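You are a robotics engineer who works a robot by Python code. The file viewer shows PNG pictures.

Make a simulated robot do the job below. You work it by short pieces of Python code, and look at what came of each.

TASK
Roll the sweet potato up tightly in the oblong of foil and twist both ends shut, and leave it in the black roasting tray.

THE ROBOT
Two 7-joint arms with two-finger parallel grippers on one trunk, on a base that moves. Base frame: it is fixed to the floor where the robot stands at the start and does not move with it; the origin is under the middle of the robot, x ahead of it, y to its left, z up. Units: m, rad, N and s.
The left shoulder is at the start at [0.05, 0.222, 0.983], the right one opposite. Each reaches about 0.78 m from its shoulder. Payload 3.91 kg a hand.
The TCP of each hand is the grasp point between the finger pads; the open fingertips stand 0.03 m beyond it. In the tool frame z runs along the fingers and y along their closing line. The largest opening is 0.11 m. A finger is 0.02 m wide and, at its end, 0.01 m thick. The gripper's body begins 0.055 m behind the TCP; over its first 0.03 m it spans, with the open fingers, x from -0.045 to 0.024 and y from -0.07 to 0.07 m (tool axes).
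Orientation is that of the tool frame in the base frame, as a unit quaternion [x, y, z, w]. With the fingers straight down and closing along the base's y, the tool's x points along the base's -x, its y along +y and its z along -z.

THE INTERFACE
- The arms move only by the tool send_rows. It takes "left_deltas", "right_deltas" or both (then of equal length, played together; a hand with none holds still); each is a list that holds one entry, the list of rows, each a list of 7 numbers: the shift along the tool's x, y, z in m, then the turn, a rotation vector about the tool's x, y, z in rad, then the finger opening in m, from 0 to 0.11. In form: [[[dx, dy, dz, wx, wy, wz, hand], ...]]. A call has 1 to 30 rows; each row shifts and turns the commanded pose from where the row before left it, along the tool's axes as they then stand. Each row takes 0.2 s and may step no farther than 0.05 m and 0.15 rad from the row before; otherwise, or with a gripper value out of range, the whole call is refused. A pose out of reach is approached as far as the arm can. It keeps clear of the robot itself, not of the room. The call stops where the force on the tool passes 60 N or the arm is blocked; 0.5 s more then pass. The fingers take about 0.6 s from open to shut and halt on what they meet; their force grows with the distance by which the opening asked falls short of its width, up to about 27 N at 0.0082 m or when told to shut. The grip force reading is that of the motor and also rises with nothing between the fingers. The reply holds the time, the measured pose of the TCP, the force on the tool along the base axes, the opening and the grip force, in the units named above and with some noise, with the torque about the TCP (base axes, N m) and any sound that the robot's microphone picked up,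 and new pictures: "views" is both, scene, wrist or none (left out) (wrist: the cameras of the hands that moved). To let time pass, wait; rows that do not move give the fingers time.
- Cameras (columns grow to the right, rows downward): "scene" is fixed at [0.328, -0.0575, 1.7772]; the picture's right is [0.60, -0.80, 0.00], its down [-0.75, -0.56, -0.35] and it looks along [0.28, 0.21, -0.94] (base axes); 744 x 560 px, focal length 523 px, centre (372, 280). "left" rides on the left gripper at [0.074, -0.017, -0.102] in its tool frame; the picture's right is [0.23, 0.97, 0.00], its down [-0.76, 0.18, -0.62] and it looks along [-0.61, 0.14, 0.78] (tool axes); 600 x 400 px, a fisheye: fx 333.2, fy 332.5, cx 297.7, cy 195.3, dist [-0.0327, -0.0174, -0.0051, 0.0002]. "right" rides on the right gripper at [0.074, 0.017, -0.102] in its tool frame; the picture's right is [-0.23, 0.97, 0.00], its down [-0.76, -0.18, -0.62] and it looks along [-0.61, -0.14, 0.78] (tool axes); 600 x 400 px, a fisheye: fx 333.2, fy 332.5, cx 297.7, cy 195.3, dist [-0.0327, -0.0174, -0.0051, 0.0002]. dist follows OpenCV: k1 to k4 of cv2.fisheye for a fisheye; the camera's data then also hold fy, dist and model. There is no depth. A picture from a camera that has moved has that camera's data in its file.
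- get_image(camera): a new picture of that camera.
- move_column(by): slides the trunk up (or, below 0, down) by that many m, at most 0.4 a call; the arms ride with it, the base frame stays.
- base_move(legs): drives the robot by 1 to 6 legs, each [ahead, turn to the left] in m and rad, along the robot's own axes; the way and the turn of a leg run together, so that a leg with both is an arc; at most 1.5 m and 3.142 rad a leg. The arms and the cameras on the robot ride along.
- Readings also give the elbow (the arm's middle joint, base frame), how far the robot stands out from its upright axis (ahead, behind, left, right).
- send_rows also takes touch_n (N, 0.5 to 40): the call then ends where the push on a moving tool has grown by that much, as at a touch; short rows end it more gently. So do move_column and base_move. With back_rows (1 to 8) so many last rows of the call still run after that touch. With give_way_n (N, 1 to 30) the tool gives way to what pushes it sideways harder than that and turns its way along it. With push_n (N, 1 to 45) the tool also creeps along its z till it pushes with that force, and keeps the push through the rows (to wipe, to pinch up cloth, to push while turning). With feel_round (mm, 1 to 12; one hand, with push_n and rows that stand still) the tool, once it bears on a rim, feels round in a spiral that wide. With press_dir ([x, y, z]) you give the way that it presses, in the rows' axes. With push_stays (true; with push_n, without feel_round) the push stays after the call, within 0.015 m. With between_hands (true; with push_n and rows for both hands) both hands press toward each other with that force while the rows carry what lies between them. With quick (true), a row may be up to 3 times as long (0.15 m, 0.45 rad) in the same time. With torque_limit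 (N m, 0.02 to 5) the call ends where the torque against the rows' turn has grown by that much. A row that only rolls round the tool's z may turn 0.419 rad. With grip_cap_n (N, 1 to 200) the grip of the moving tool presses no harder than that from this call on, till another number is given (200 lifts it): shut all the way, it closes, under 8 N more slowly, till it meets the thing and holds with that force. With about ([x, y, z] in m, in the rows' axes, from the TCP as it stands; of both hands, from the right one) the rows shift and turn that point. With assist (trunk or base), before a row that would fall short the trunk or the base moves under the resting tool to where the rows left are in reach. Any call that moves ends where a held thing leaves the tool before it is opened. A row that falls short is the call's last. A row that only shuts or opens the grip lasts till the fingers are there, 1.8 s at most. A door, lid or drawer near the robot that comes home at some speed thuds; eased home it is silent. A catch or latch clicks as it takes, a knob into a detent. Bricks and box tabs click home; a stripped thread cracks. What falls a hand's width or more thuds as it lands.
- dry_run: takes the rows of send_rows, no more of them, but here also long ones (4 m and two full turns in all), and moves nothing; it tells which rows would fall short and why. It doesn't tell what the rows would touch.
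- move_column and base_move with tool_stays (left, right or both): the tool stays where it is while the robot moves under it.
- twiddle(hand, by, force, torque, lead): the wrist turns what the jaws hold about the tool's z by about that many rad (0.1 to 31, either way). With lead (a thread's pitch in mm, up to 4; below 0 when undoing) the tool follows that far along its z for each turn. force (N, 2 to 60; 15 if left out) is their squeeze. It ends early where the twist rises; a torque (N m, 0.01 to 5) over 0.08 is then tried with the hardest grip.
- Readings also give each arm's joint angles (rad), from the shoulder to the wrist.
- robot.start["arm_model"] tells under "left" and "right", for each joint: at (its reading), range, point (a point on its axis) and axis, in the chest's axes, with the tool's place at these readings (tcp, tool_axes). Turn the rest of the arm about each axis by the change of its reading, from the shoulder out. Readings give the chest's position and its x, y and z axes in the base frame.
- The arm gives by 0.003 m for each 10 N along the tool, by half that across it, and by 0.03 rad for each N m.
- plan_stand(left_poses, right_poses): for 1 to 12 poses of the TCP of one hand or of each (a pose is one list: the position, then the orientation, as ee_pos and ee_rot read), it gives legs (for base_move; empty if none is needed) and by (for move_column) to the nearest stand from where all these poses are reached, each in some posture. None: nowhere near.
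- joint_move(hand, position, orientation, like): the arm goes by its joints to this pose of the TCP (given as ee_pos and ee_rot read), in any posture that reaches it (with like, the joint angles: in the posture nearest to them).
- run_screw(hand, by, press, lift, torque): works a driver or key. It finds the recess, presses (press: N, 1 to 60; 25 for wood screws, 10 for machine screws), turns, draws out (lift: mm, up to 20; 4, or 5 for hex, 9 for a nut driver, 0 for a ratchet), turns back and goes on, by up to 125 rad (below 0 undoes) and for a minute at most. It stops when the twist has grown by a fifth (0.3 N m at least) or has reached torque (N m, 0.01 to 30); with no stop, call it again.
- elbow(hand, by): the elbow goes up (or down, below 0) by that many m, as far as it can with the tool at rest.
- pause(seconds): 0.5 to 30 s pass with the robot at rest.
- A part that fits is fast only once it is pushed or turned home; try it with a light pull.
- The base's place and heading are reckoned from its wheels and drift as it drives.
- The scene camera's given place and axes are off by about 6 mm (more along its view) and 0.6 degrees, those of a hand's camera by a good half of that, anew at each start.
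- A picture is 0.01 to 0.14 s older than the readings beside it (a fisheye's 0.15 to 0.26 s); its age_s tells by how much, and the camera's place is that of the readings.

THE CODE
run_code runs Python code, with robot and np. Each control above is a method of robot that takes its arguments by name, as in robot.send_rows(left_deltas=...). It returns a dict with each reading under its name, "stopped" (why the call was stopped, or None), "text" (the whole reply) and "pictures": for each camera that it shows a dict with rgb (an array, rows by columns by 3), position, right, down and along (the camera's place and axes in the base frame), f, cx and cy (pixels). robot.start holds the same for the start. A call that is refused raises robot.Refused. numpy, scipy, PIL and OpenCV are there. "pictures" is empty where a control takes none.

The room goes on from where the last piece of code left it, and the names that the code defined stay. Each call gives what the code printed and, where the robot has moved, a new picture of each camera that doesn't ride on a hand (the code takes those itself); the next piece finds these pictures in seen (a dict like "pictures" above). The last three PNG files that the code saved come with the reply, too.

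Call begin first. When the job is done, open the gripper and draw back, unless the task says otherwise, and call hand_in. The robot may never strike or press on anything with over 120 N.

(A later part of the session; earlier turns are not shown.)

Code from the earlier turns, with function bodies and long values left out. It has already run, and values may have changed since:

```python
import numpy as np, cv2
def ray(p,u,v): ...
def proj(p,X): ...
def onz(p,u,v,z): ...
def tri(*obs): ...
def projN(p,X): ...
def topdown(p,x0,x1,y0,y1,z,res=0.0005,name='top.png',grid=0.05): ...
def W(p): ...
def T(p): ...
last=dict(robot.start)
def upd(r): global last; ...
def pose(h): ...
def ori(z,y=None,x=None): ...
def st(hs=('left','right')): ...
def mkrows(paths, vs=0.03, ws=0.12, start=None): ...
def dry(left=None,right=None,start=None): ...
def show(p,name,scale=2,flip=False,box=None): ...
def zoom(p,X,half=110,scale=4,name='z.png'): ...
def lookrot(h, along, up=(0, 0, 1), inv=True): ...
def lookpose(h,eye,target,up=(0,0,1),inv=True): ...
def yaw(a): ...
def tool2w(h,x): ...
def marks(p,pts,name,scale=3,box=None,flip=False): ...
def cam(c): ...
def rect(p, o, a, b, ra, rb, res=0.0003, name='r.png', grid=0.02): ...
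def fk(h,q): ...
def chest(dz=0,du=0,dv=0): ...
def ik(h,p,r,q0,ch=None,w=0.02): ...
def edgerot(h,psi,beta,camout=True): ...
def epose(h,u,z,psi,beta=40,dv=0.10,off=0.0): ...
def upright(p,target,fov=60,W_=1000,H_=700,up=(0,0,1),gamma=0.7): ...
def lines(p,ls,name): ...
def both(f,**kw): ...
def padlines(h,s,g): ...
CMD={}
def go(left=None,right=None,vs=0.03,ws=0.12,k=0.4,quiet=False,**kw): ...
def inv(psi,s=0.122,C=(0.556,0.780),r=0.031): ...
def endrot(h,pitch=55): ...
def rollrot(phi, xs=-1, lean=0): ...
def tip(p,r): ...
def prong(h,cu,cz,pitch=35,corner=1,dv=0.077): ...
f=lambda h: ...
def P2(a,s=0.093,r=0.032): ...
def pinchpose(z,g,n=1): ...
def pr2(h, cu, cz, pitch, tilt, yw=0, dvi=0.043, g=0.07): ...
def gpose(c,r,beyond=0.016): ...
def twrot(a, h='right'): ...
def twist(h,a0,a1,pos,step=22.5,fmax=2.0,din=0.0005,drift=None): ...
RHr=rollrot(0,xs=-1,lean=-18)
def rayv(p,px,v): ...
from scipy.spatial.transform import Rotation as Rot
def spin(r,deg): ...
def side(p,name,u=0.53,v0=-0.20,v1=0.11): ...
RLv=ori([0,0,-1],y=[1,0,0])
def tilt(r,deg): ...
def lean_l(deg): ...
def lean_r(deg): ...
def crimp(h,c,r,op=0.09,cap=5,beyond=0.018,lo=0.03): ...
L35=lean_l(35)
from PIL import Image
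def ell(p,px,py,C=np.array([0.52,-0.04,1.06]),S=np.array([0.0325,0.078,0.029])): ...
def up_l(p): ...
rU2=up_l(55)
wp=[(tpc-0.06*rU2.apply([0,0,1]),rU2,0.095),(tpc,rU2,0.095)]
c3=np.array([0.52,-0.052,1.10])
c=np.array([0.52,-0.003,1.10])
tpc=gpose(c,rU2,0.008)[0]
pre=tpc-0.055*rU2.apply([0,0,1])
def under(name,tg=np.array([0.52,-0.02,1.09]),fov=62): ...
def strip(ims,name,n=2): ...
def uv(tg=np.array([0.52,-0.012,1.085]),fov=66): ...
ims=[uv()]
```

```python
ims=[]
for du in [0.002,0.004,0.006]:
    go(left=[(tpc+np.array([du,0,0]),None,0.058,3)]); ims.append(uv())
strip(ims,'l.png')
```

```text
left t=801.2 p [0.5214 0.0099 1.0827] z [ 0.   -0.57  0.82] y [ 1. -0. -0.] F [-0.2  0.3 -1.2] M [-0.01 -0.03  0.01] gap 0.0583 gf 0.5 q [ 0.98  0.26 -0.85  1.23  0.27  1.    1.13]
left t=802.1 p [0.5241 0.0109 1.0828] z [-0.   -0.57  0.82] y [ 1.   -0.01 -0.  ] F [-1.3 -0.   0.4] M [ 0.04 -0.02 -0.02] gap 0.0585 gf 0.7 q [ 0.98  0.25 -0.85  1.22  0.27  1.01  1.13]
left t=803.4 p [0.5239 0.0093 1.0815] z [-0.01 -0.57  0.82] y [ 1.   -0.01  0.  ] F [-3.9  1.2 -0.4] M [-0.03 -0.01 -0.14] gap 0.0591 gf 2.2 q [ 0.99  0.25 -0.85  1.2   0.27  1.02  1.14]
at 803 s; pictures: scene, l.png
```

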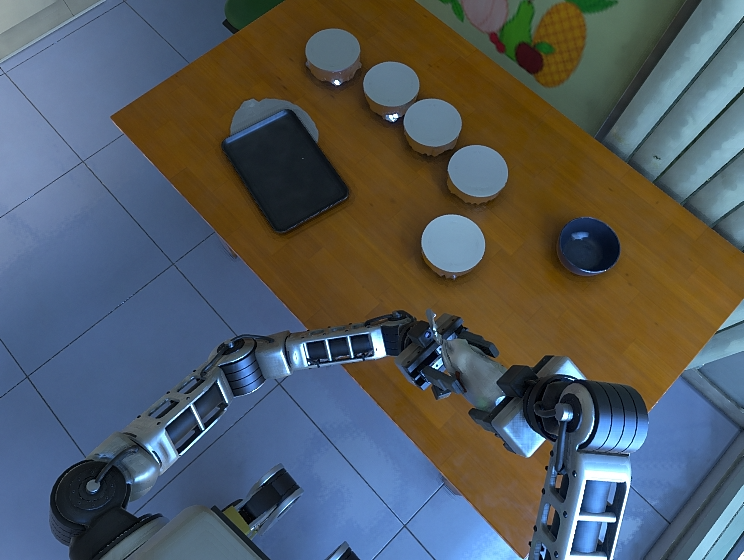

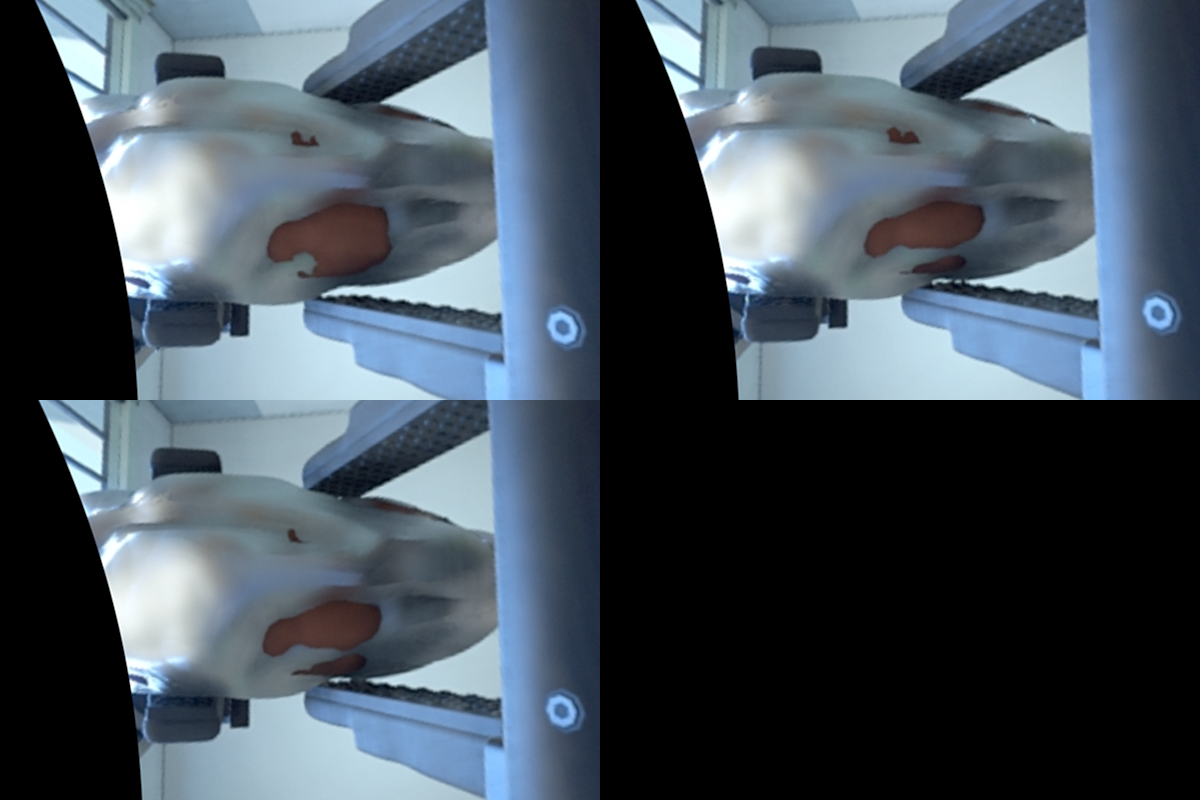

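```python
ims=[]
for du,dz in [(0.005,-0.002),(0.0055,-0.005),(0.0065,-0.008),(0.008,-0.012)]:
    go(left=[(tpc+np.array([du,0,dz]),None,0.058,4)]); ims.append(uv())
strip(ims,'l.png')
p2=cam('scene'); topdown(p2,0.45,0.60,-0.12,0.12,1.10,0.0003,'t.png',0.02)
```

```text
left t=804.2 p [0.5241 0.0104 1.0803] z [-0.01 -0.57  0.82] y [ 1.   -0.01  0.  ] F [-4.3  1.8  0.4] M [-0.03 -0.08 -0.14] gap 0.0591 gf 1.4 q [ 0.99  0.24 -0.85  1.2   0.27  1.03  1.14]
left t=805.6 p [0.5255 0.0103 1.0789] z [-0.01 -0.57  0.82] y [ 1.   -0.01  0.  ] F [-3.7  0.4  0.4] M [-0.05 -0.07 -0.15] gap 0.0589 gf 1.5 q [ 0.98  0.24 -0.86  1.19  0.27  1.03  1.14]
left t=806.8 p [0.5259 0.0088 1.0746] z [-0.01 -0.57  0.82] y [ 1.   -0.01  0.  ] F [-3.8  0.6  1. ] M [-0.05 -0.06 -0.13] gap 0.0587 gf 1.3 q [ 0.98  0.24 -0.86  1.18  0.26  1.04  1.13]
left t=808.3 p [0.5264 0.0083 1.0701] z [-0.01 -0.57  0.82] y [ 1.   -0.01  0.  ] F [-3.7  0.8  0.4] M [-0.03 -0.09 -0.12] gap 0.059 gf 2.0 q [ 0.98  0.24 -0.86  1.17  0.26  1.06  1.13]
at 808 s; pictures: scene, l.png, t.png
```

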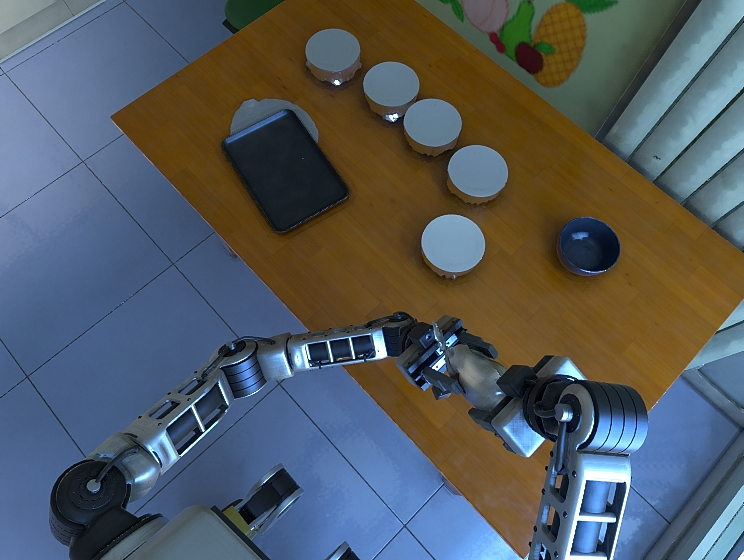

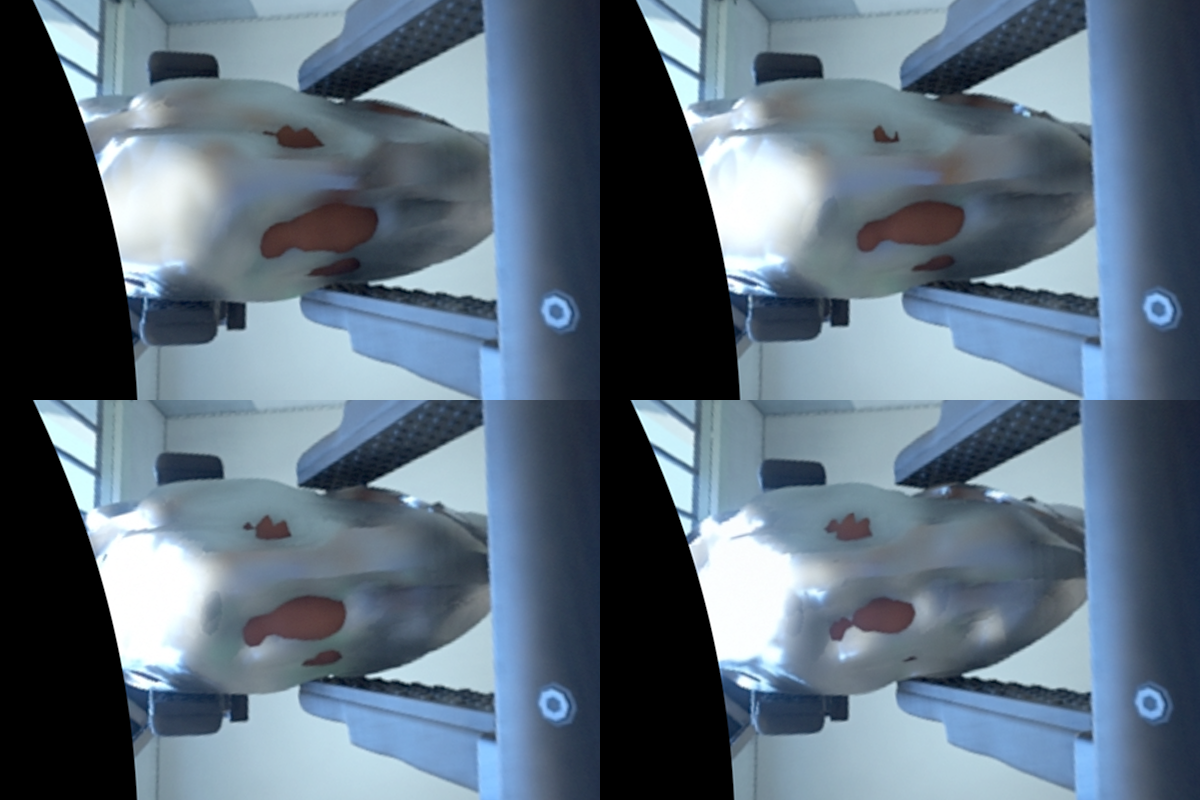

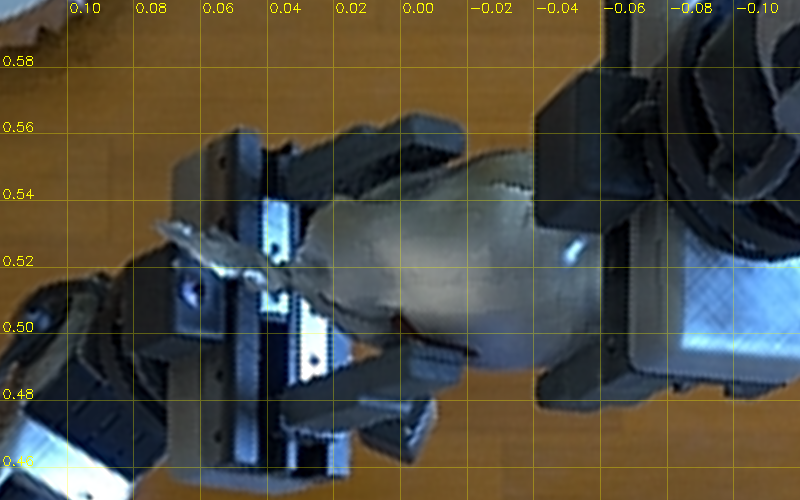

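```python
go(left=[(tpc+np.array([0.004,0,-0.012]),None,0.09,5)],grip_cap_n=25)
go(left=[(pre+np.array([0,0.0,-0.015]),None,0.095,6)],vs=0.02)
st()
u_=under('l.png')
p2=cam('scene'); topdown(p2,0.45,0.60,-0.2,0.12,1.10,0.0003,'t.png',0.02)
pR=cam('right'); show(pR,'r.png')
```

```text
left t=810.1 p [0.5267 0.0112 1.0673] z [ 0.   -0.57  0.82] y [ 1.  0. -0.] F [-0.1 -0.6 -0.1] M [-0.01  0.01  0.  ] gap 0.0901 gf 0.0 q [ 0.97  0.25 -0.86  1.19  0.26  1.04  1.13]
left t=811.8 p [0.5203 0.0432 1.0219] z [ 0.   -0.57  0.82] y [ 1.  0. -0.] F [ 0.2  0.  -0.1] M [-0.    0.01  0.02] gap 0.0952 gf 0.1 q [ 0.88  0.31 -0.86  1.19  0.25  1.15  1.12]
left t=811.8 p [0.5203 0.0432 1.0219] z [ 0.   -0.57  0.82] y [ 1.  0. -0.] F [ 0.2  0.  -0.1] M [-0.    0.01  0.02] gap 0.0952 gf 0.1 q [ 0.88  0.31 -0.86  1.19  0.25  1.15  1.12]
right t=811.8 p [ 0.5219 -0.0567  1.1132] z [-0.01  0.31 -0.95] y [-1. -0.  0.] F [-1.4  0.3 -2.7] M [-0.05 -0.01 -0.01] gap 0.0651 gf 16.6 q [ 2.04  0.16 -1.45  0.72 -1.12  1.84  2.3 ]
at 812 s; pictures: scene, l.png, t.png, r.png
```

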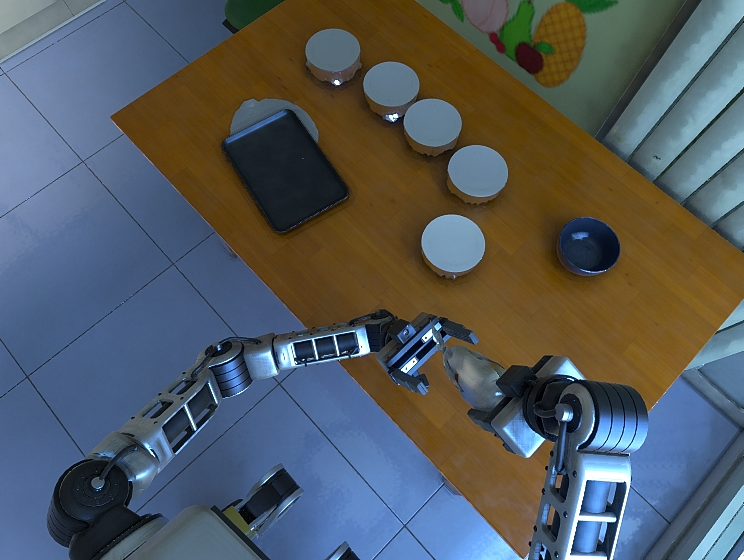

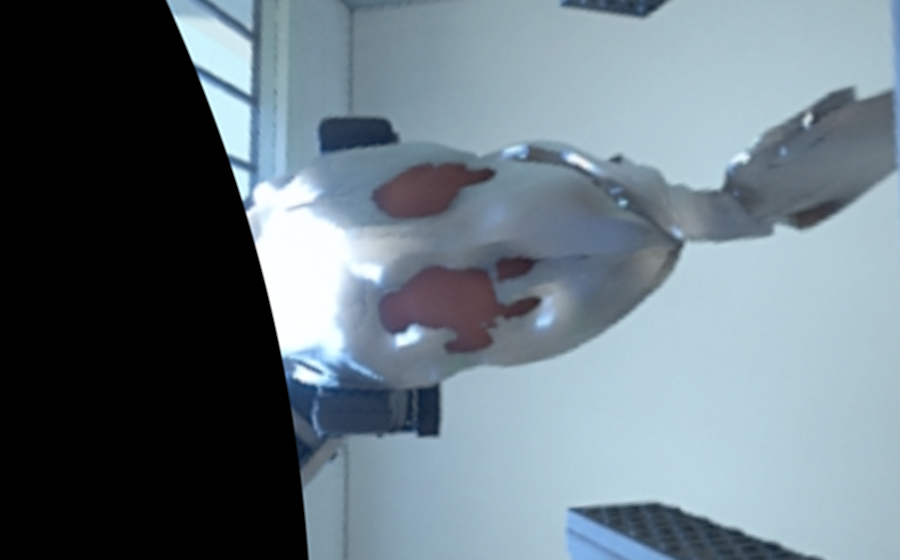

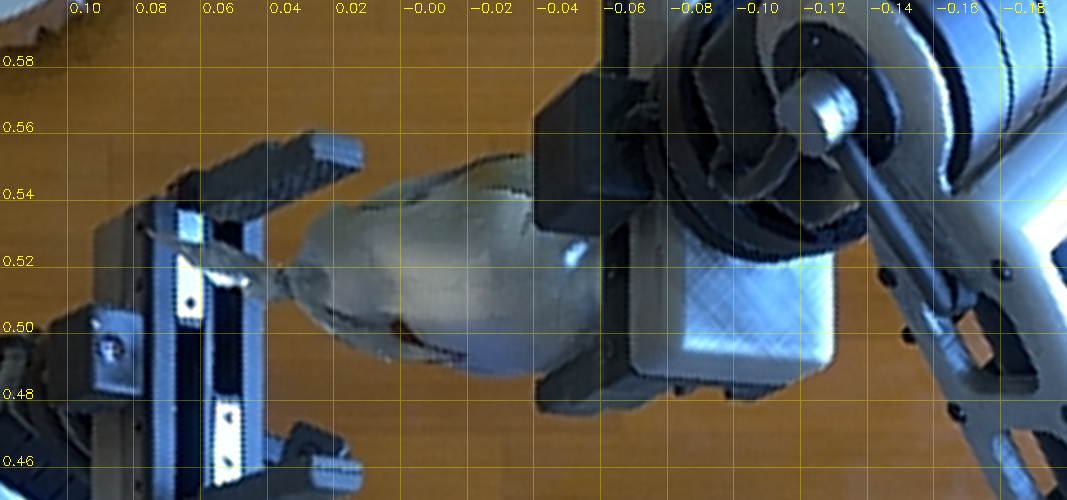

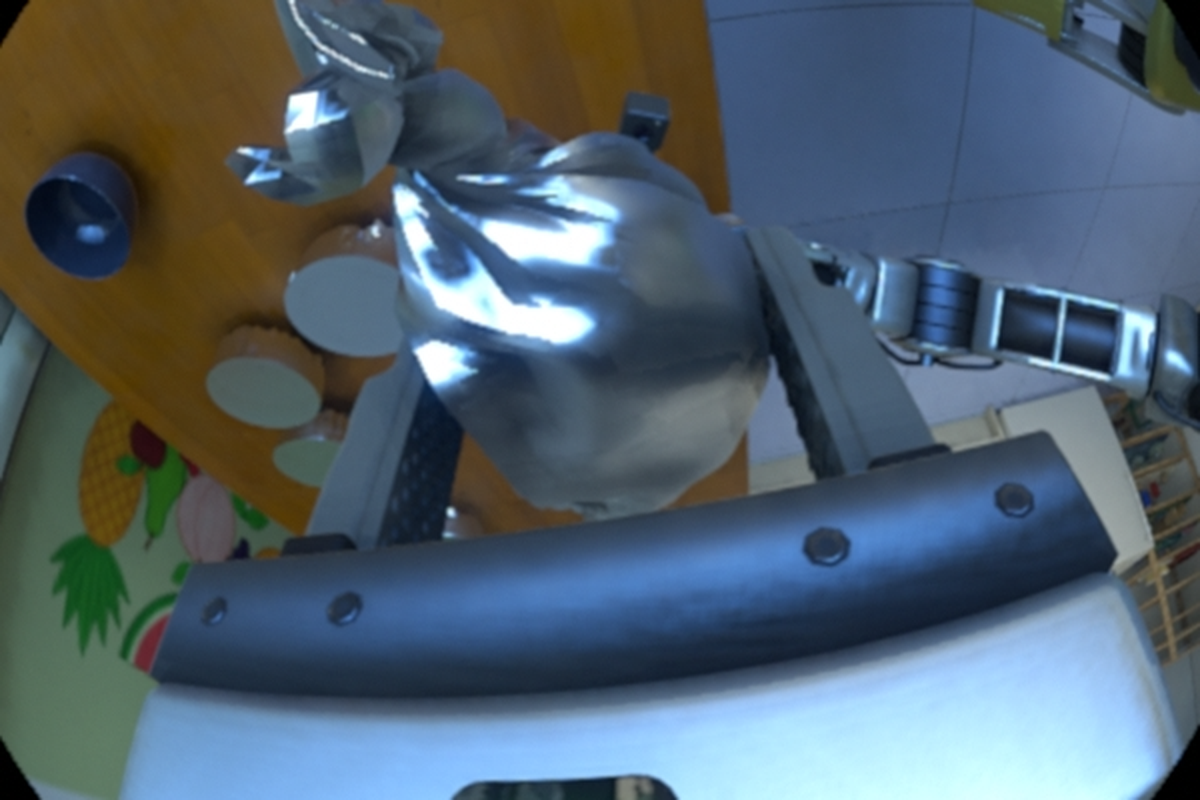

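```python
go(left=[(np.array([0.515,0.10,0.98]),up_l(35),0.10,5),(np.array([0.50,0.18,0.96]),twrot(180,'left'),0.10)],vs=0.025)
R42=lean_r(43)
c4=np.array([0.52,-0.052,0.98])
go(right=[(gpose(c4,R42,0.016)[0],R42,0.05,12)],vs=0.02)
wp=[(np.array([0.47,0.18,0.96]),twrot(235,'left'),0.10),(np.array([0.44,0.10,0.96]),Rot.from_euler('z',50,degrees=True)*twrot(270,'left'),0.11)]
d=dry(left=wp)
if 'short' not in d['text']: go(left=wp)
pL=cam('left'); print(pL['position'])
rect(pL,np.array([0.52,0,0]),np.array([0,-1,0]),np.array([0,0,1]),(-0.12,0.2),(0.92,1.04),0.0003,'t.png',0.02)
```

```text
left t=814.5 p [0.5001 0.1793 0.9603] z [ 0. -1. -0.] y [ 1.  0. -0.] F [-1.1  0.2  0.9] M [ 0.01 -0.02 -0.02] gap 0.1001 gf 0.0 q [ 1.18  0.93 -1.17  1.33 -0.25  1.22  1.6 ]
right t=817.5 p [ 0.5201 -0.061   0.9908] z [-0.    0.68 -0.73] y [-1. -0. -0.] F [ 0.8  0.8 -3.4] M [-0.01  0.01 -0.02] gap 0.0651 gf 15.6 q [ 1.65  0.55 -1.33  1.29 -1.04  1.34  2.32]
every row is in reach
left t=821.6 p [0.4394 0.0993 0.9619] z [ 0.77 -0.64  0.  ] y [-0. -0. -1.] F [-0.  -0.3 -0.5] M [0.04 0.02 0.  ] gap 0.1099 gf 0.0 q [ 0.52  0.93 -0.66  2.36  0.28 -0.52  2.37]
[0.3175 0.1085 0.976 ]
at 822 s; pictures: scene, t.png
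```

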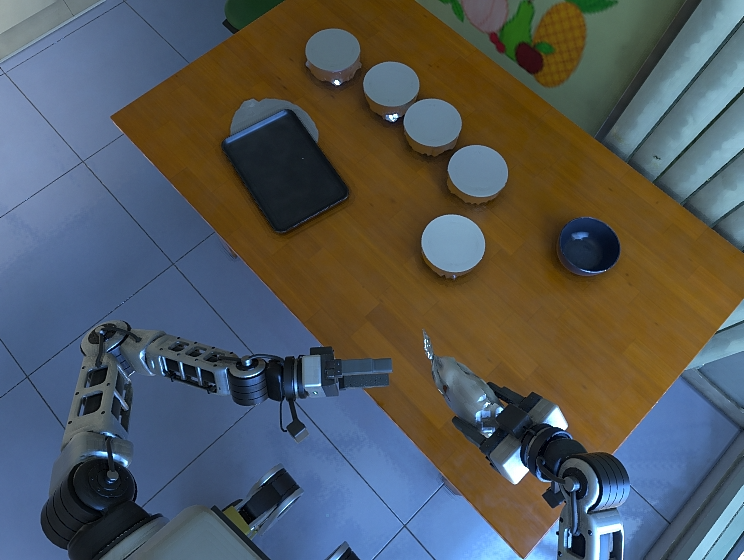

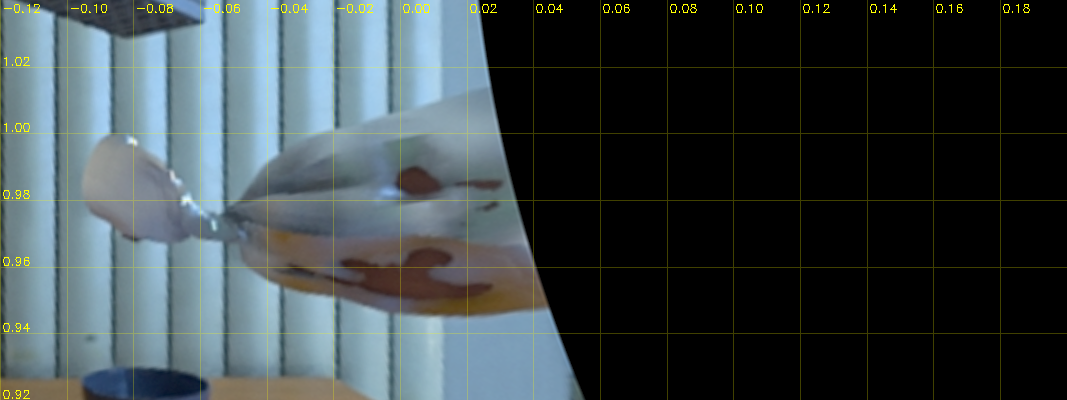

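```python
rS=Rot.from_euler('z',55,degrees=True)*twrot(270,'left')
c=np.array([0.519,-0.002,0.977])
tps=gpose(c,rS,0.016)[0]; print(tps)
def nv(tg=np.array([0.51,0.0,0.977]),fov=70):
    return upright(cam('left'),tg,fov,W_=600,H_=450)['rgb']
go(left=[(tps-0.06*rS.apply([0,0,1]),rS,0.095,5),(tps,rS,0.095,6)],vs=0.02)
ims=[nv()]
for g,cap in [(0.058,3),(0.053,3),(0.048,4)]:
    go(left=[(None,None,g,5),(None,None,g,4)],grip_cap_n=cap); ims.append(nv())
strip(ims,'l.png')
```

```text
[0.5075 0.006  0.977 ]
left t=824.3 p [0.5074 0.0055 0.9764] z [ 0.82 -0.57 -0.  ] y [-0. -0. -1.] F [-0.1 -0.   0.3] M [-0.   -0.03  0.04] gap 0.0952 gf 0.0 q [ 0.76  0.45 -0.81  2.08  0.13 -0.77  2.28]
['stopped in row 6 (left hand): the held thing left the tool; the commanded pose is now the measured one']
STOPPED
left t=827.9 p [0.509  0.0075 0.9771] z [ 0.82 -0.57  0.01] y [ 0.   -0.01 -1.  ] F [-1.5 -0.3  2.7] M [-0.09  0.    0.05] gap 0.0574 gf 3.6 q [ 0.74  0.45 -0.8   2.08  0.12 -0.76  2.29]
['stopped in row 2 (left hand): the held thing left the tool; the commanded pose is now the measured one']
STOPPED
left t=828.8 p [0.5084 0.0075 0.9782] z [ 0.82 -0.57  0.01] y [ 0.01 -0.01 -1.  ] F [-0.3 -0.1  0.5] M [-0.02  0.04  0.01] gap 0.0561 gf 0.3 q [ 0.75  0.45 -0.8   2.08  0.12 -0.77  2.28]
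left t=831.2 p [0.5087 0.0079 0.9785] z [ 0.82 -0.57  0.01] y [ 0.01 -0.01 -1.  ] F [0.4 1.1 1.1] M [-0.05 -0.03  0.03] gap 0.0536 gf 6.0 q [ 0.75  0.45 -0.8   2.08  0.12 -0.77  2.28]
at 831 s; pictures: scene, l.png
```

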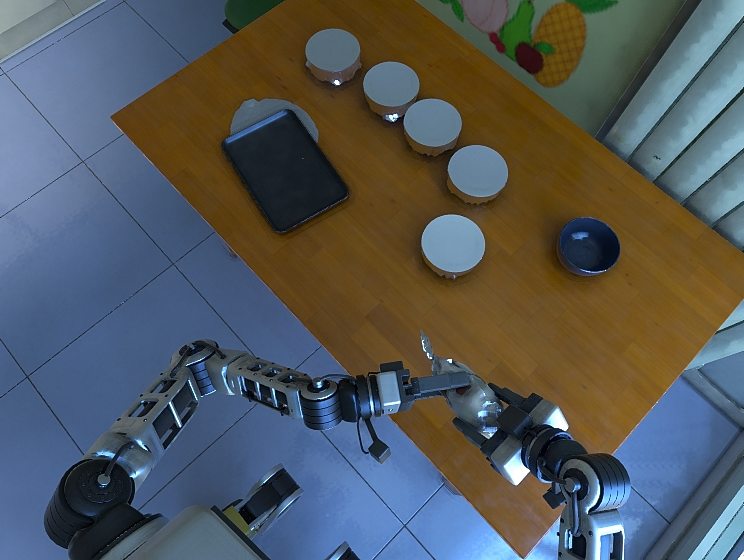

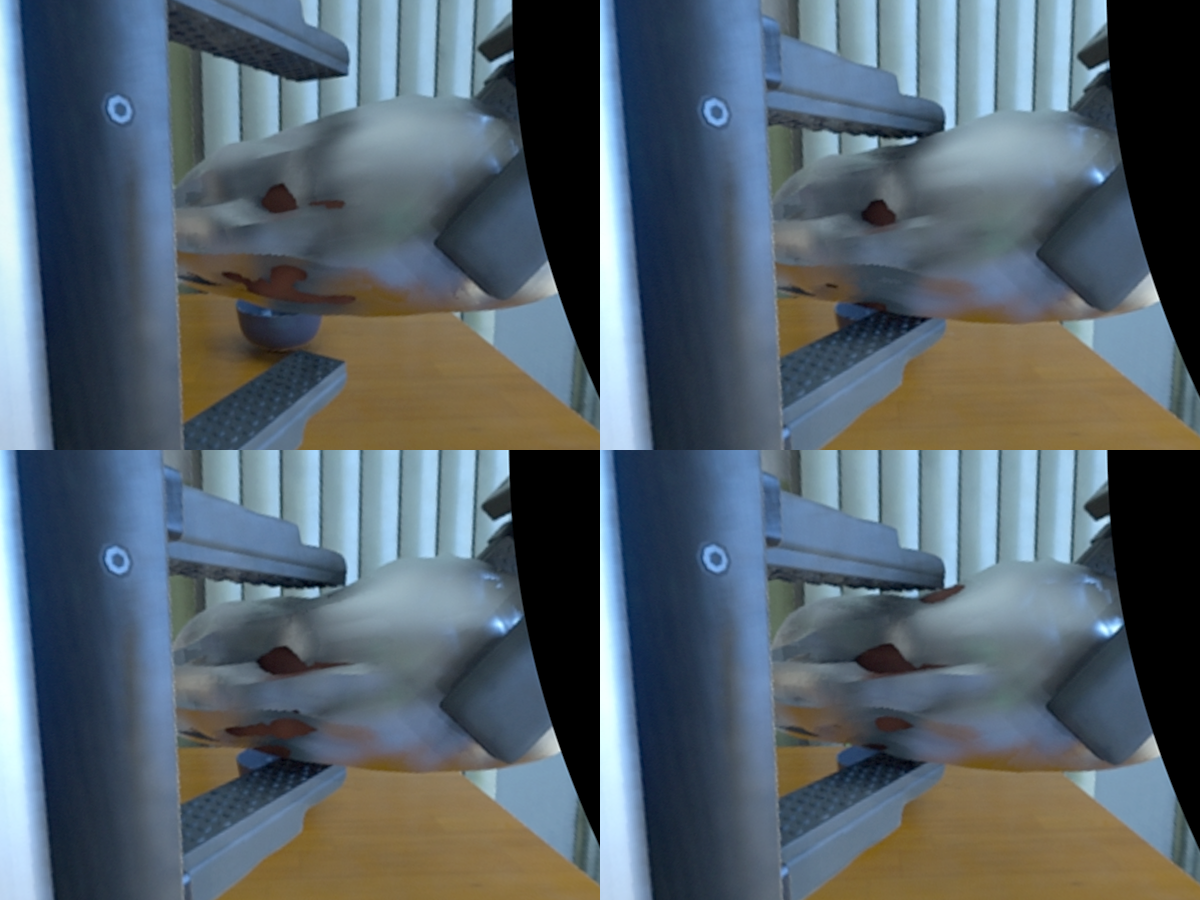

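```python
CMD.clear()
go(left=[(None,None,0.095,6)],grip_cap_n=25)
ims=[nv()]
go(left=[(tps-0.04*rS.apply([0,0,1])+np.array([0,-0.02,-0.0]),rS,0.105,5)],vs=0.02)
ims.append(nv())
go(left=[(tps-0.07*rS.apply([0,0,1])+np.array([0,-0.02,0.0]),rS,0.105,5),(tps-0.07*rS.apply([0,0,1])+np.array([0,-0.02,-0.07]),rS,0.105,5)],vs=0.02)
ims.append(nv(fov=55))
strip(ims,'l.png')
p2=cam('scene'); topdown(p2,0.45,0.60,-0.2,0.12,0.98,0.0003,'t.png',0.02)
```

```text
left t=832.8 p [0.5083 0.0072 0.9771] z [ 0.82 -0.57  0.01] y [ 0.   -0.01 -1.  ] F [-0.4 -0.2 -0.5] M [0.02 0.02 0.  ] gap 0.0951 gf 0.1 q [ 0.75  0.45 -0.8   2.08  0.12 -0.76  2.28]
left t=834.5 p [0.4753 0.0081 0.9759] z [ 0.82 -0.57 -0.  ] y [-0. -0. -1.] F [-0.2 -0.3 -0.5] M [-0.01 -0.01 -0.01] gap 0.1047 gf 0.0 q [ 0.69  0.47 -0.79  2.2   0.09 -0.84  2.28]
left t=837.1 p [0.4502 0.0273 0.9073] z [ 0.82 -0.57  0.  ] y [-0. -0. -1.] F [0.2 0.2 0.1] M [0.03 0.01 0.02] gap 0.1047 gf 0.0 q [ 0.42  0.55 -0.78  2.24 -0.1  -0.66  2.33]
at 837 s; pictures: scene, l.png, t.png
```

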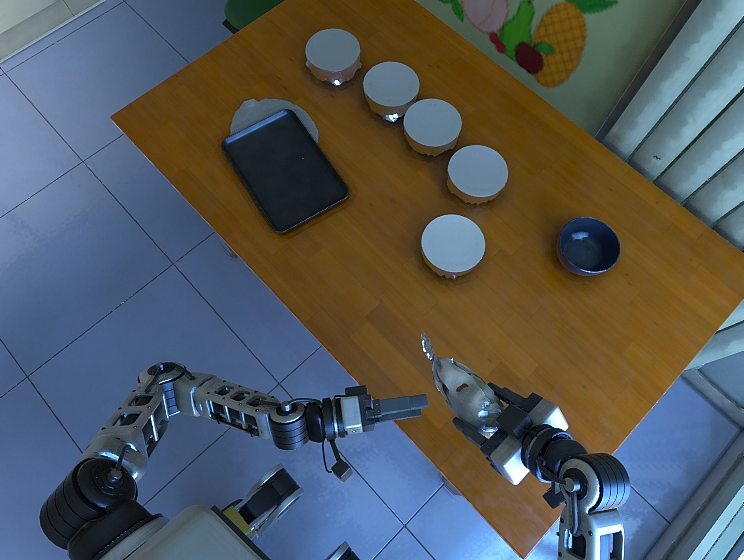

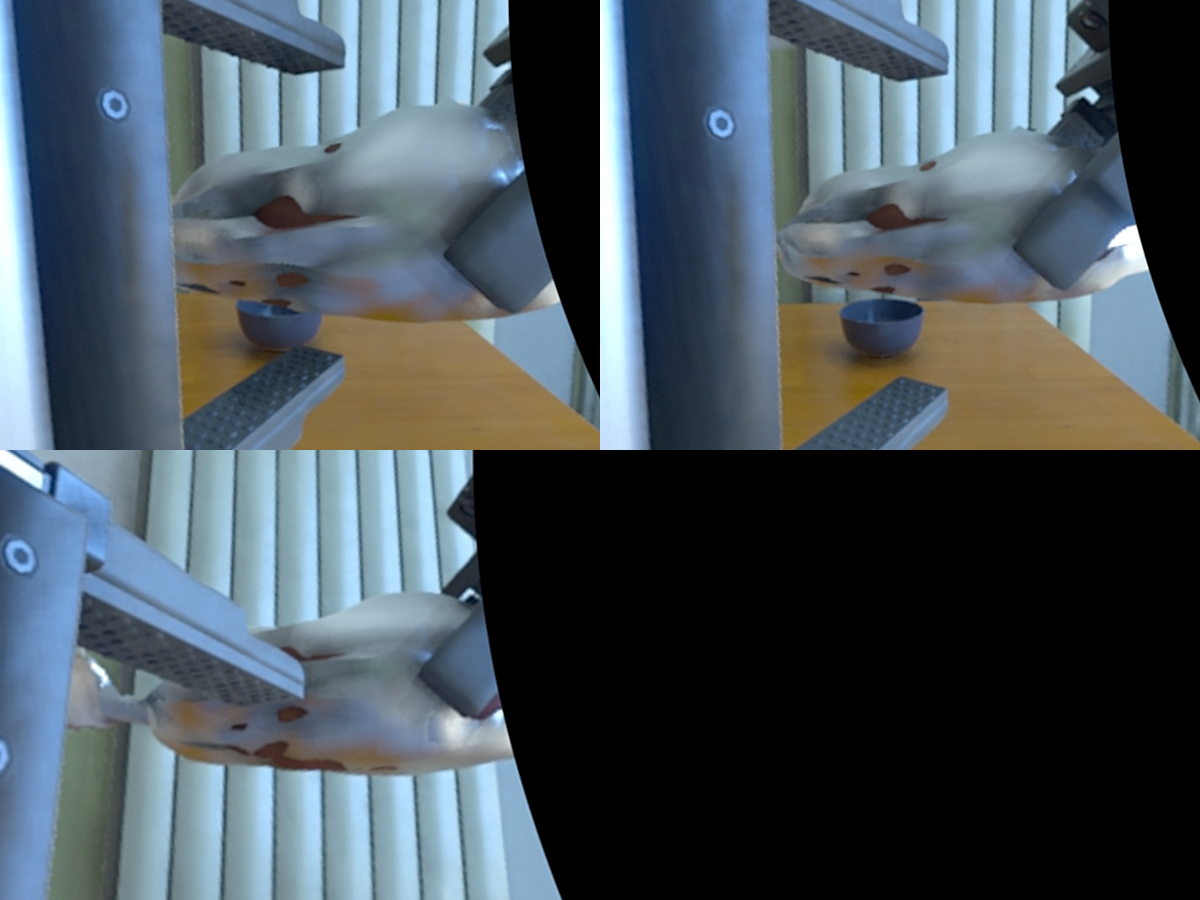

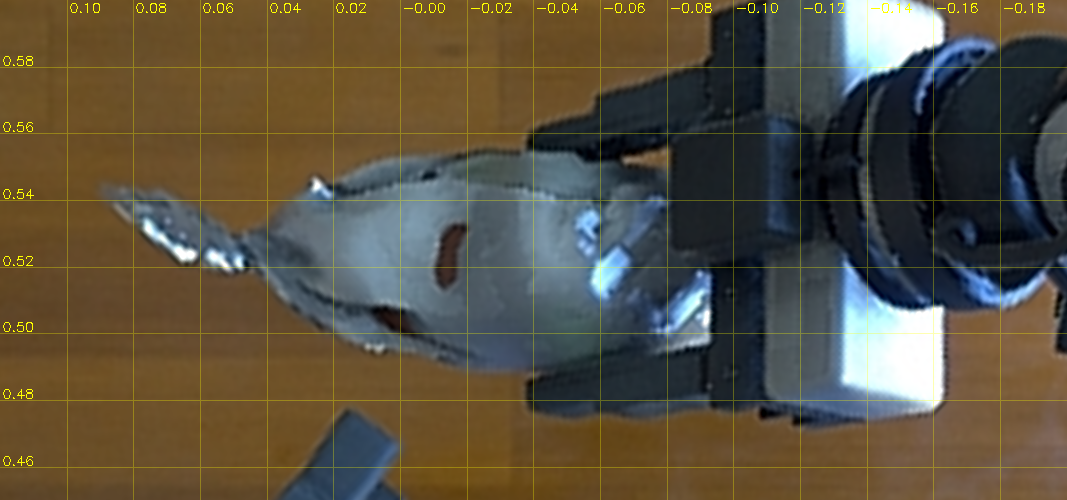

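```python
go(left=[(np.array([0.42,0.08,0.93]),rS,0.105,5),(np.array([0.45,0.20,0.95]),twrot(225,'left'),0.10),(np.array([0.50,0.20,0.94]),L35,0.10)])
c5=np.array([0.53,-0.052,0.805])
go(right=[(gpose(c5,R42,0.016)[0],R42,0.05)],vs=0.02)
pL=cam('left'); lines(upright(pL,np.array([0.53,-0.03,0.79]),50),[],'l.png')
go(right=[(gpose(c5-np.array([0,0,0.03]),R42,0.016)[0],R42,0.05,18)],touch_n=2.0)
pL=cam('left'); lines(upright(pL,np.array([0.53,-0.03,0.79]),50),[],'l2.png')
```

```text
left t=842.9 p [0.4983 0.2    0.9413] z [ 0.01 -0.57 -0.82] y [1.   0.   0.01] F [-0.4  0.5 -0.1] M [-0.02 -0.02  0.02] gap 0.101 gf 0.1 q [ 1.51  0.86 -1.22  1.42 -1.15  1.51  2.17]
right t=845.2 p [ 0.5279 -0.0626  0.814 ] z [ 0.    0.68 -0.73] y [-1.  0. -0.] F [-0.1 -0.  -2.6] M [-0.   -0.03  0.  ] gap 0.065 gf 16.0 q [ 1.34  0.56 -1.42  1.28 -1.14  1.09  2.11]
["stopped in row 18 (right hand): the force on the tool changed by as much as was asked; the commanded pose now lies on the row's line, as far along as the tool got"]
STOPPED
right t=849.4 p [ 0.5288 -0.0619  0.7874] z [-0.    0.68 -0.73] y [-1. -0. -0.] F [ 0.1  0.7 -1.7] M [-0.    0.01 -0.03] gap 0.065 gf 15.8 q [ 1.29  0.55 -1.42  1.25 -1.15  1.06  2.06]
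at 849 s; pictures: scene, l.png, l2.png
```

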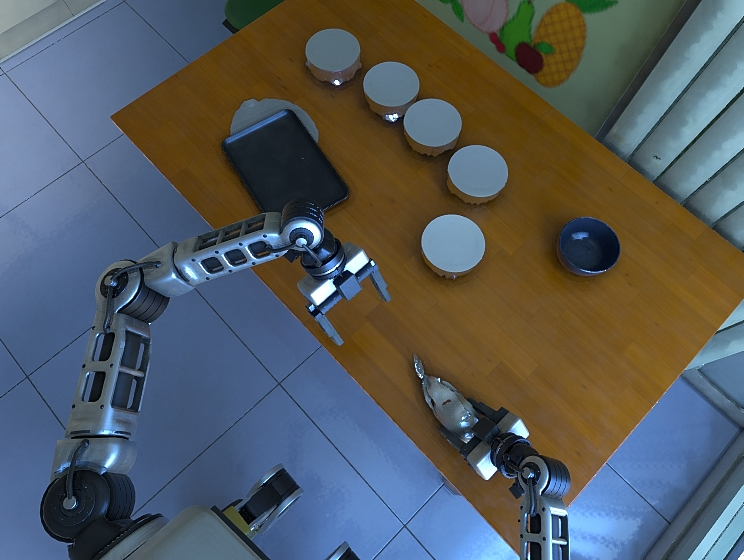

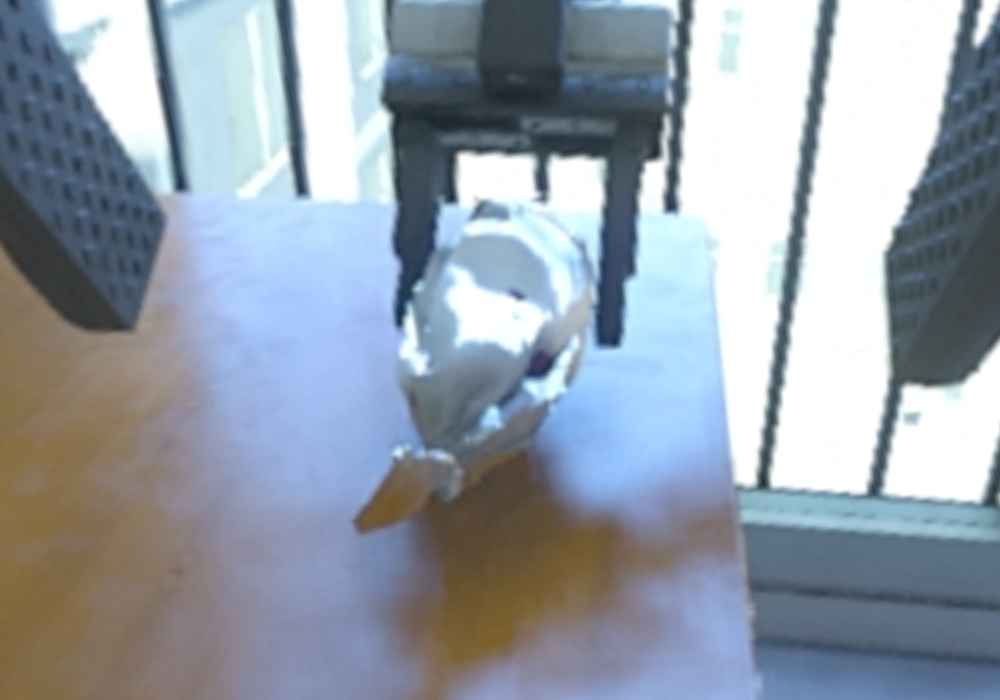

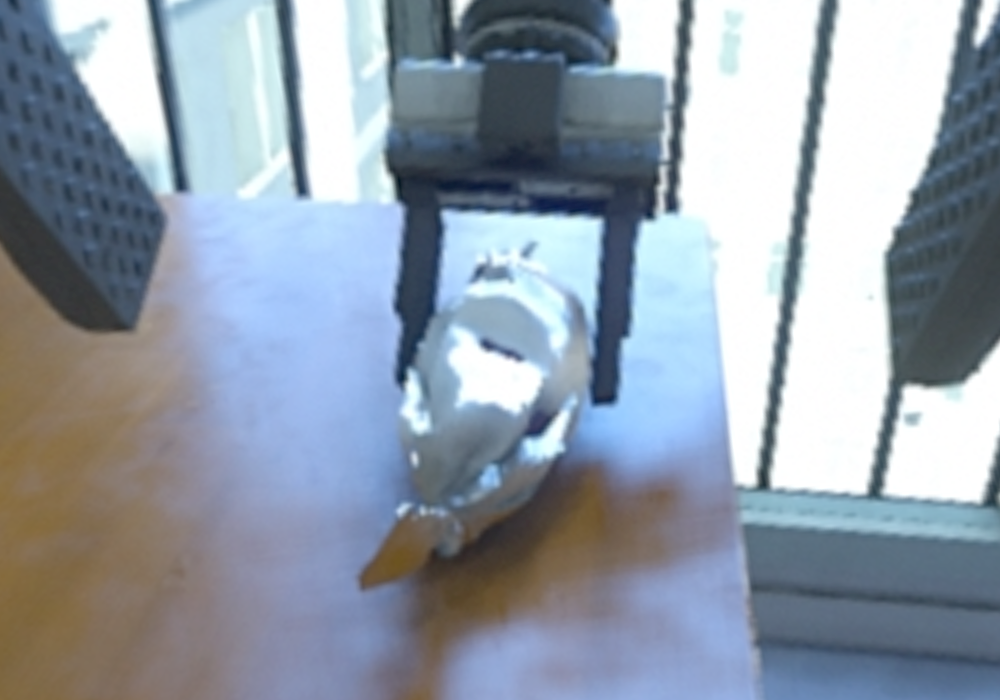

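```python
r=robot.pause(seconds=1.5); upd(r); print(r.get('right_mean force'), r['right_force'])
f=r.get('right_mean force'); f=r['right_force'] if f is None else f
if f[2]<-0.8:
    pr=pose('right')[0]
    go(right=[(pr-np.array([0,0,0.004]),R42,0.05,6)],touch_n=2.0)
    r=robot.pause(seconds=1.0); upd(r); print(r.get('right_mean force'), r['right_force'])
```

```text
[0.02, -0.13, -0.99] [0.3, -0.4, -0.5]
["stopped in row 3 (right hand): the force on the tool changed by as much as was asked; the commanded pose now lies on the row's line, as far along as the tool got"]
STOPPED
right t=852.1 p [ 0.5288 -0.062   0.787 ] z [-0.    0.68 -0.73] y [-1. -0.  0.] F [ 0.1 -0.5 -0.7] M [0.04 0.02 0.  ] gap 0.065 gf 16.0 q [ 1.29  0.55 -1.42  1.25 -1.15  1.06  2.06]
[-0.26, -0.07, -0.14] [0.2, 0.2, -0.4]
at 853 s; pictures: scene
```

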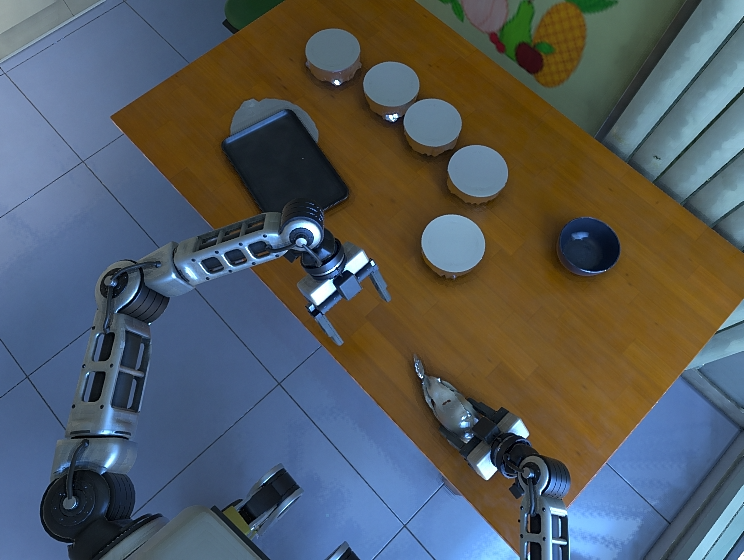

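```python
pr=pose('right')[0]
go(right=[(None,None,0.069,3),(None,None,0.08,4),(None,None,0.10,3),(pr+np.array([0,-0.01,0.07]),None,0.10,6),(np.array([0.52,-0.18,0.93]),RHr,0.10)],vs=0.025)
p2=cam('scene'); topdown(p2,0.45,0.62,-0.22,0.14,0.78,0.0003,'t.png',0.02)
pR=cam('right'); topdown(pR,0.45,0.62,-0.22,0.14,0.78,0.0003,'r.png',0.02)
pL=cam('left'); lines(upright(pL,np.array([0.53,-0.03,0.79]),40),[],'l2.png')
```

```text
right t=858.4 p [ 0.5204 -0.1805  0.9319] z [ 0.    0.31 -0.95] y [-1.  0.  0.] F [-0.6  0.4 -0.1] M [-0.02 -0.02  0.01] gap 0.1 gf 0.1 q [ 1.71  0.68 -1.49  1.32 -1.26  1.56  2.24]
at 858 s; pictures: scene, t.png, r.png, l2.png
```

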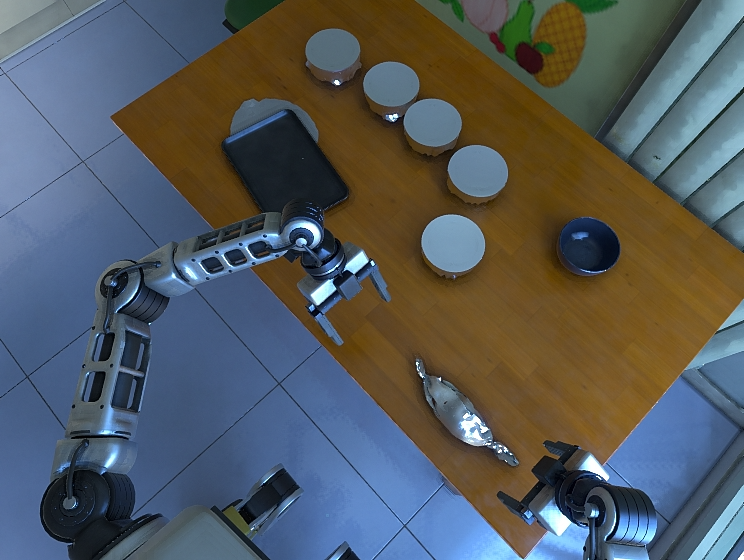

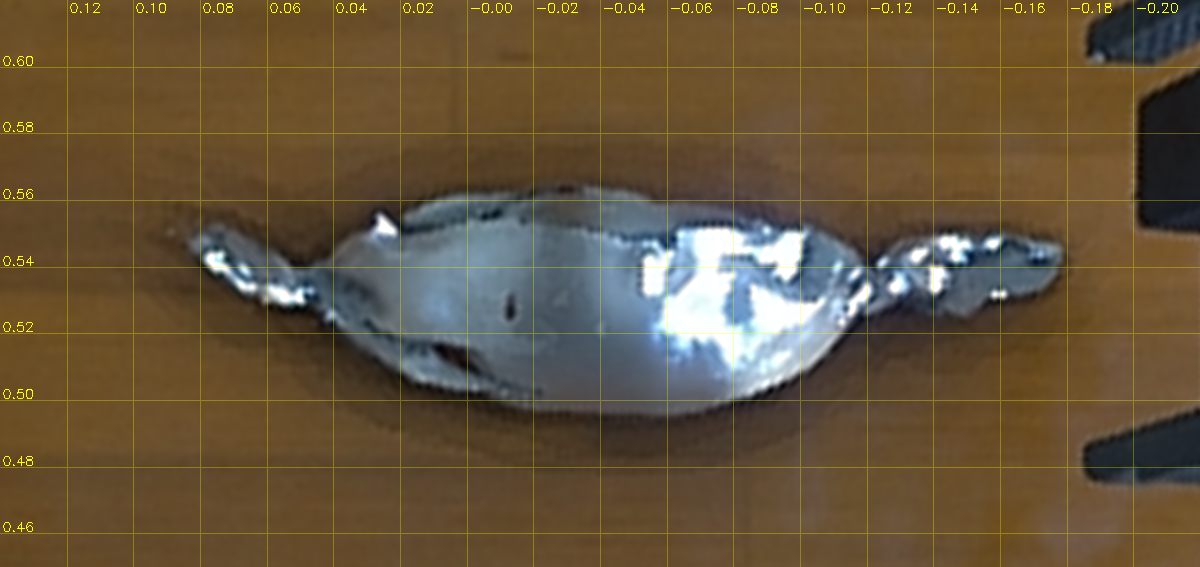

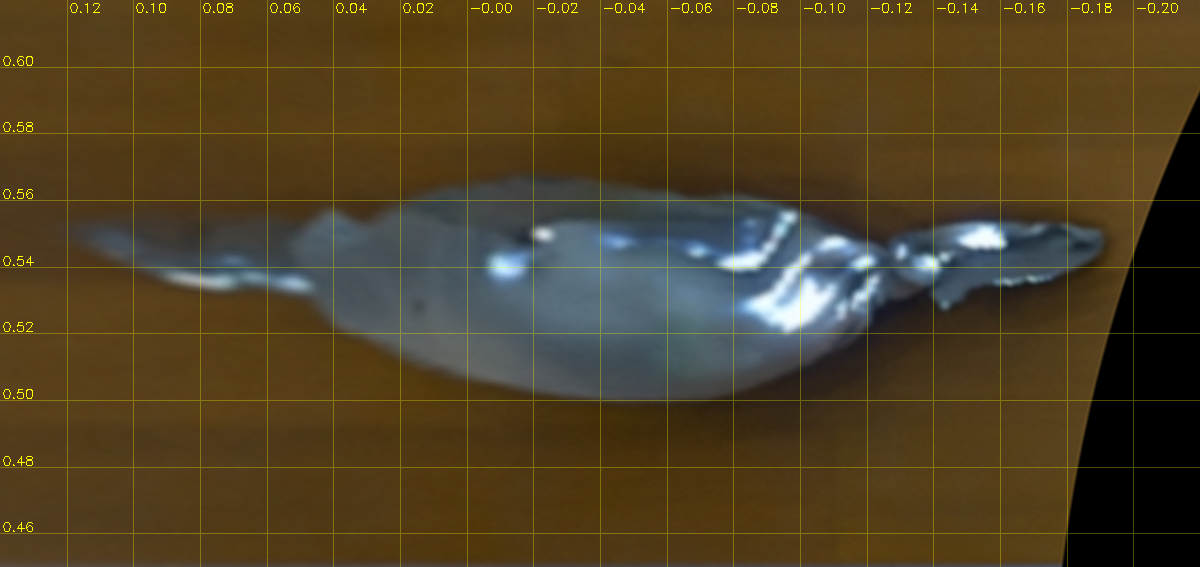

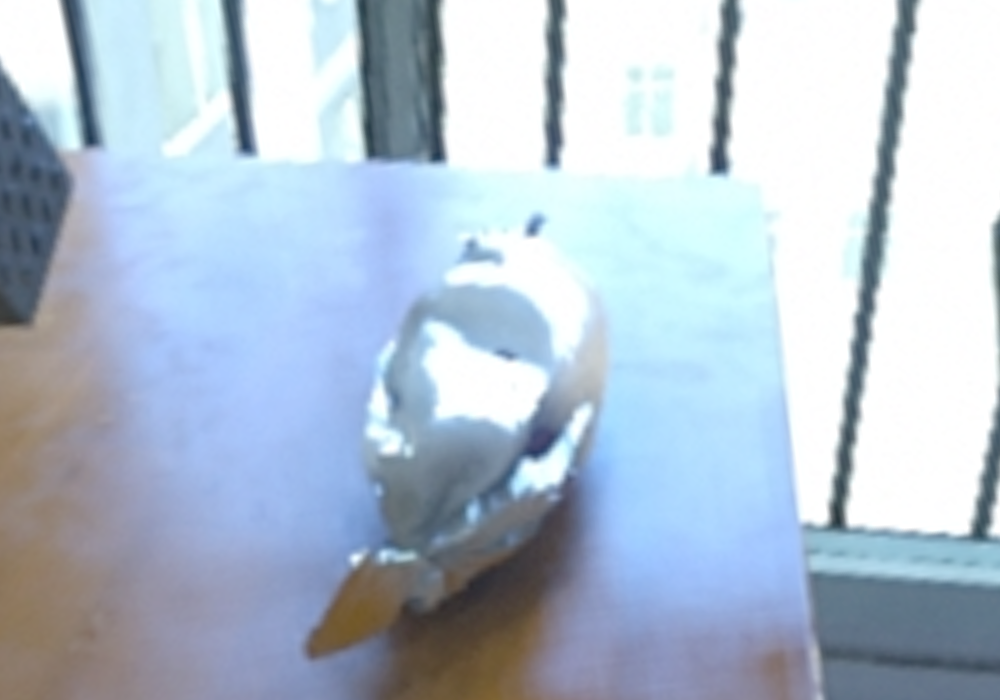

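```python
print(last['stands out'], last['robot x, y, heading'])
go(left=[(np.array([0.42,0.22,0.98]),RLv,0.10)],right=[(np.array([0.38,-0.22,0.98]),RHr,0.10)])
r=robot.base_move(legs=[[0,np.radians(45)],[0.165,0],[0,-np.radians(45)]]); upd(r); CMD.clear()
print(r['stopped'], r['robot x, y, heading']); st()
```

```text
[0.594, 0.293, 0.503, 0.458] [-0.012, 0.0069, -0.166]
left t=860.0 p [0.4198 0.2189 0.9805] z [ 0.01  0.01 -1.  ] y [1.   0.   0.01] F [ 1.  -0.4 -0.2] M [-0.01  0.05  0.  ] gap 0.101 gf 0.0 q [ 1.83  0.84 -1.43  1.75 -1.34  1.87  2.53]
right t=860.0 p [ 0.3796 -0.2204  0.9817] z [ 0.    0.31 -0.95] y [-1.  0. -0.] F [0.2 0.5 1.1] M [0.03 0.01 0.05] gap 0.1 gf 0.1 q [ 1.82  1.08 -1.39  1.91 -1.12  1.65  2.49]
None [0.1242, 0.0984, -0.143]
left t=865.6 p [0.5285 0.3468 0.9798] z [ 0.  0. -1.] y [1.   0.03 0.  ] F [ 0.5 -0.3  0.4] M [ 0.03 -0.    0.  ] gap 0.101 gf 0.0 q [ 1.83  0.85 -1.42  1.75 -1.34  1.87  2.53]
right t=865.6 p [ 0.5002 -0.095   0.9817] z [-0.01  0.31 -0.95] y [-1.   -0.02  0.  ] F [-0.3 -0.1  0.7] M [ 0.02 -0.01  0.01] gap 0.1 gf 0.0 q [ 1.81  1.08 -1.39  1.91 -1.12  1.66  2.49]
at 866 s; pictures: scene
```

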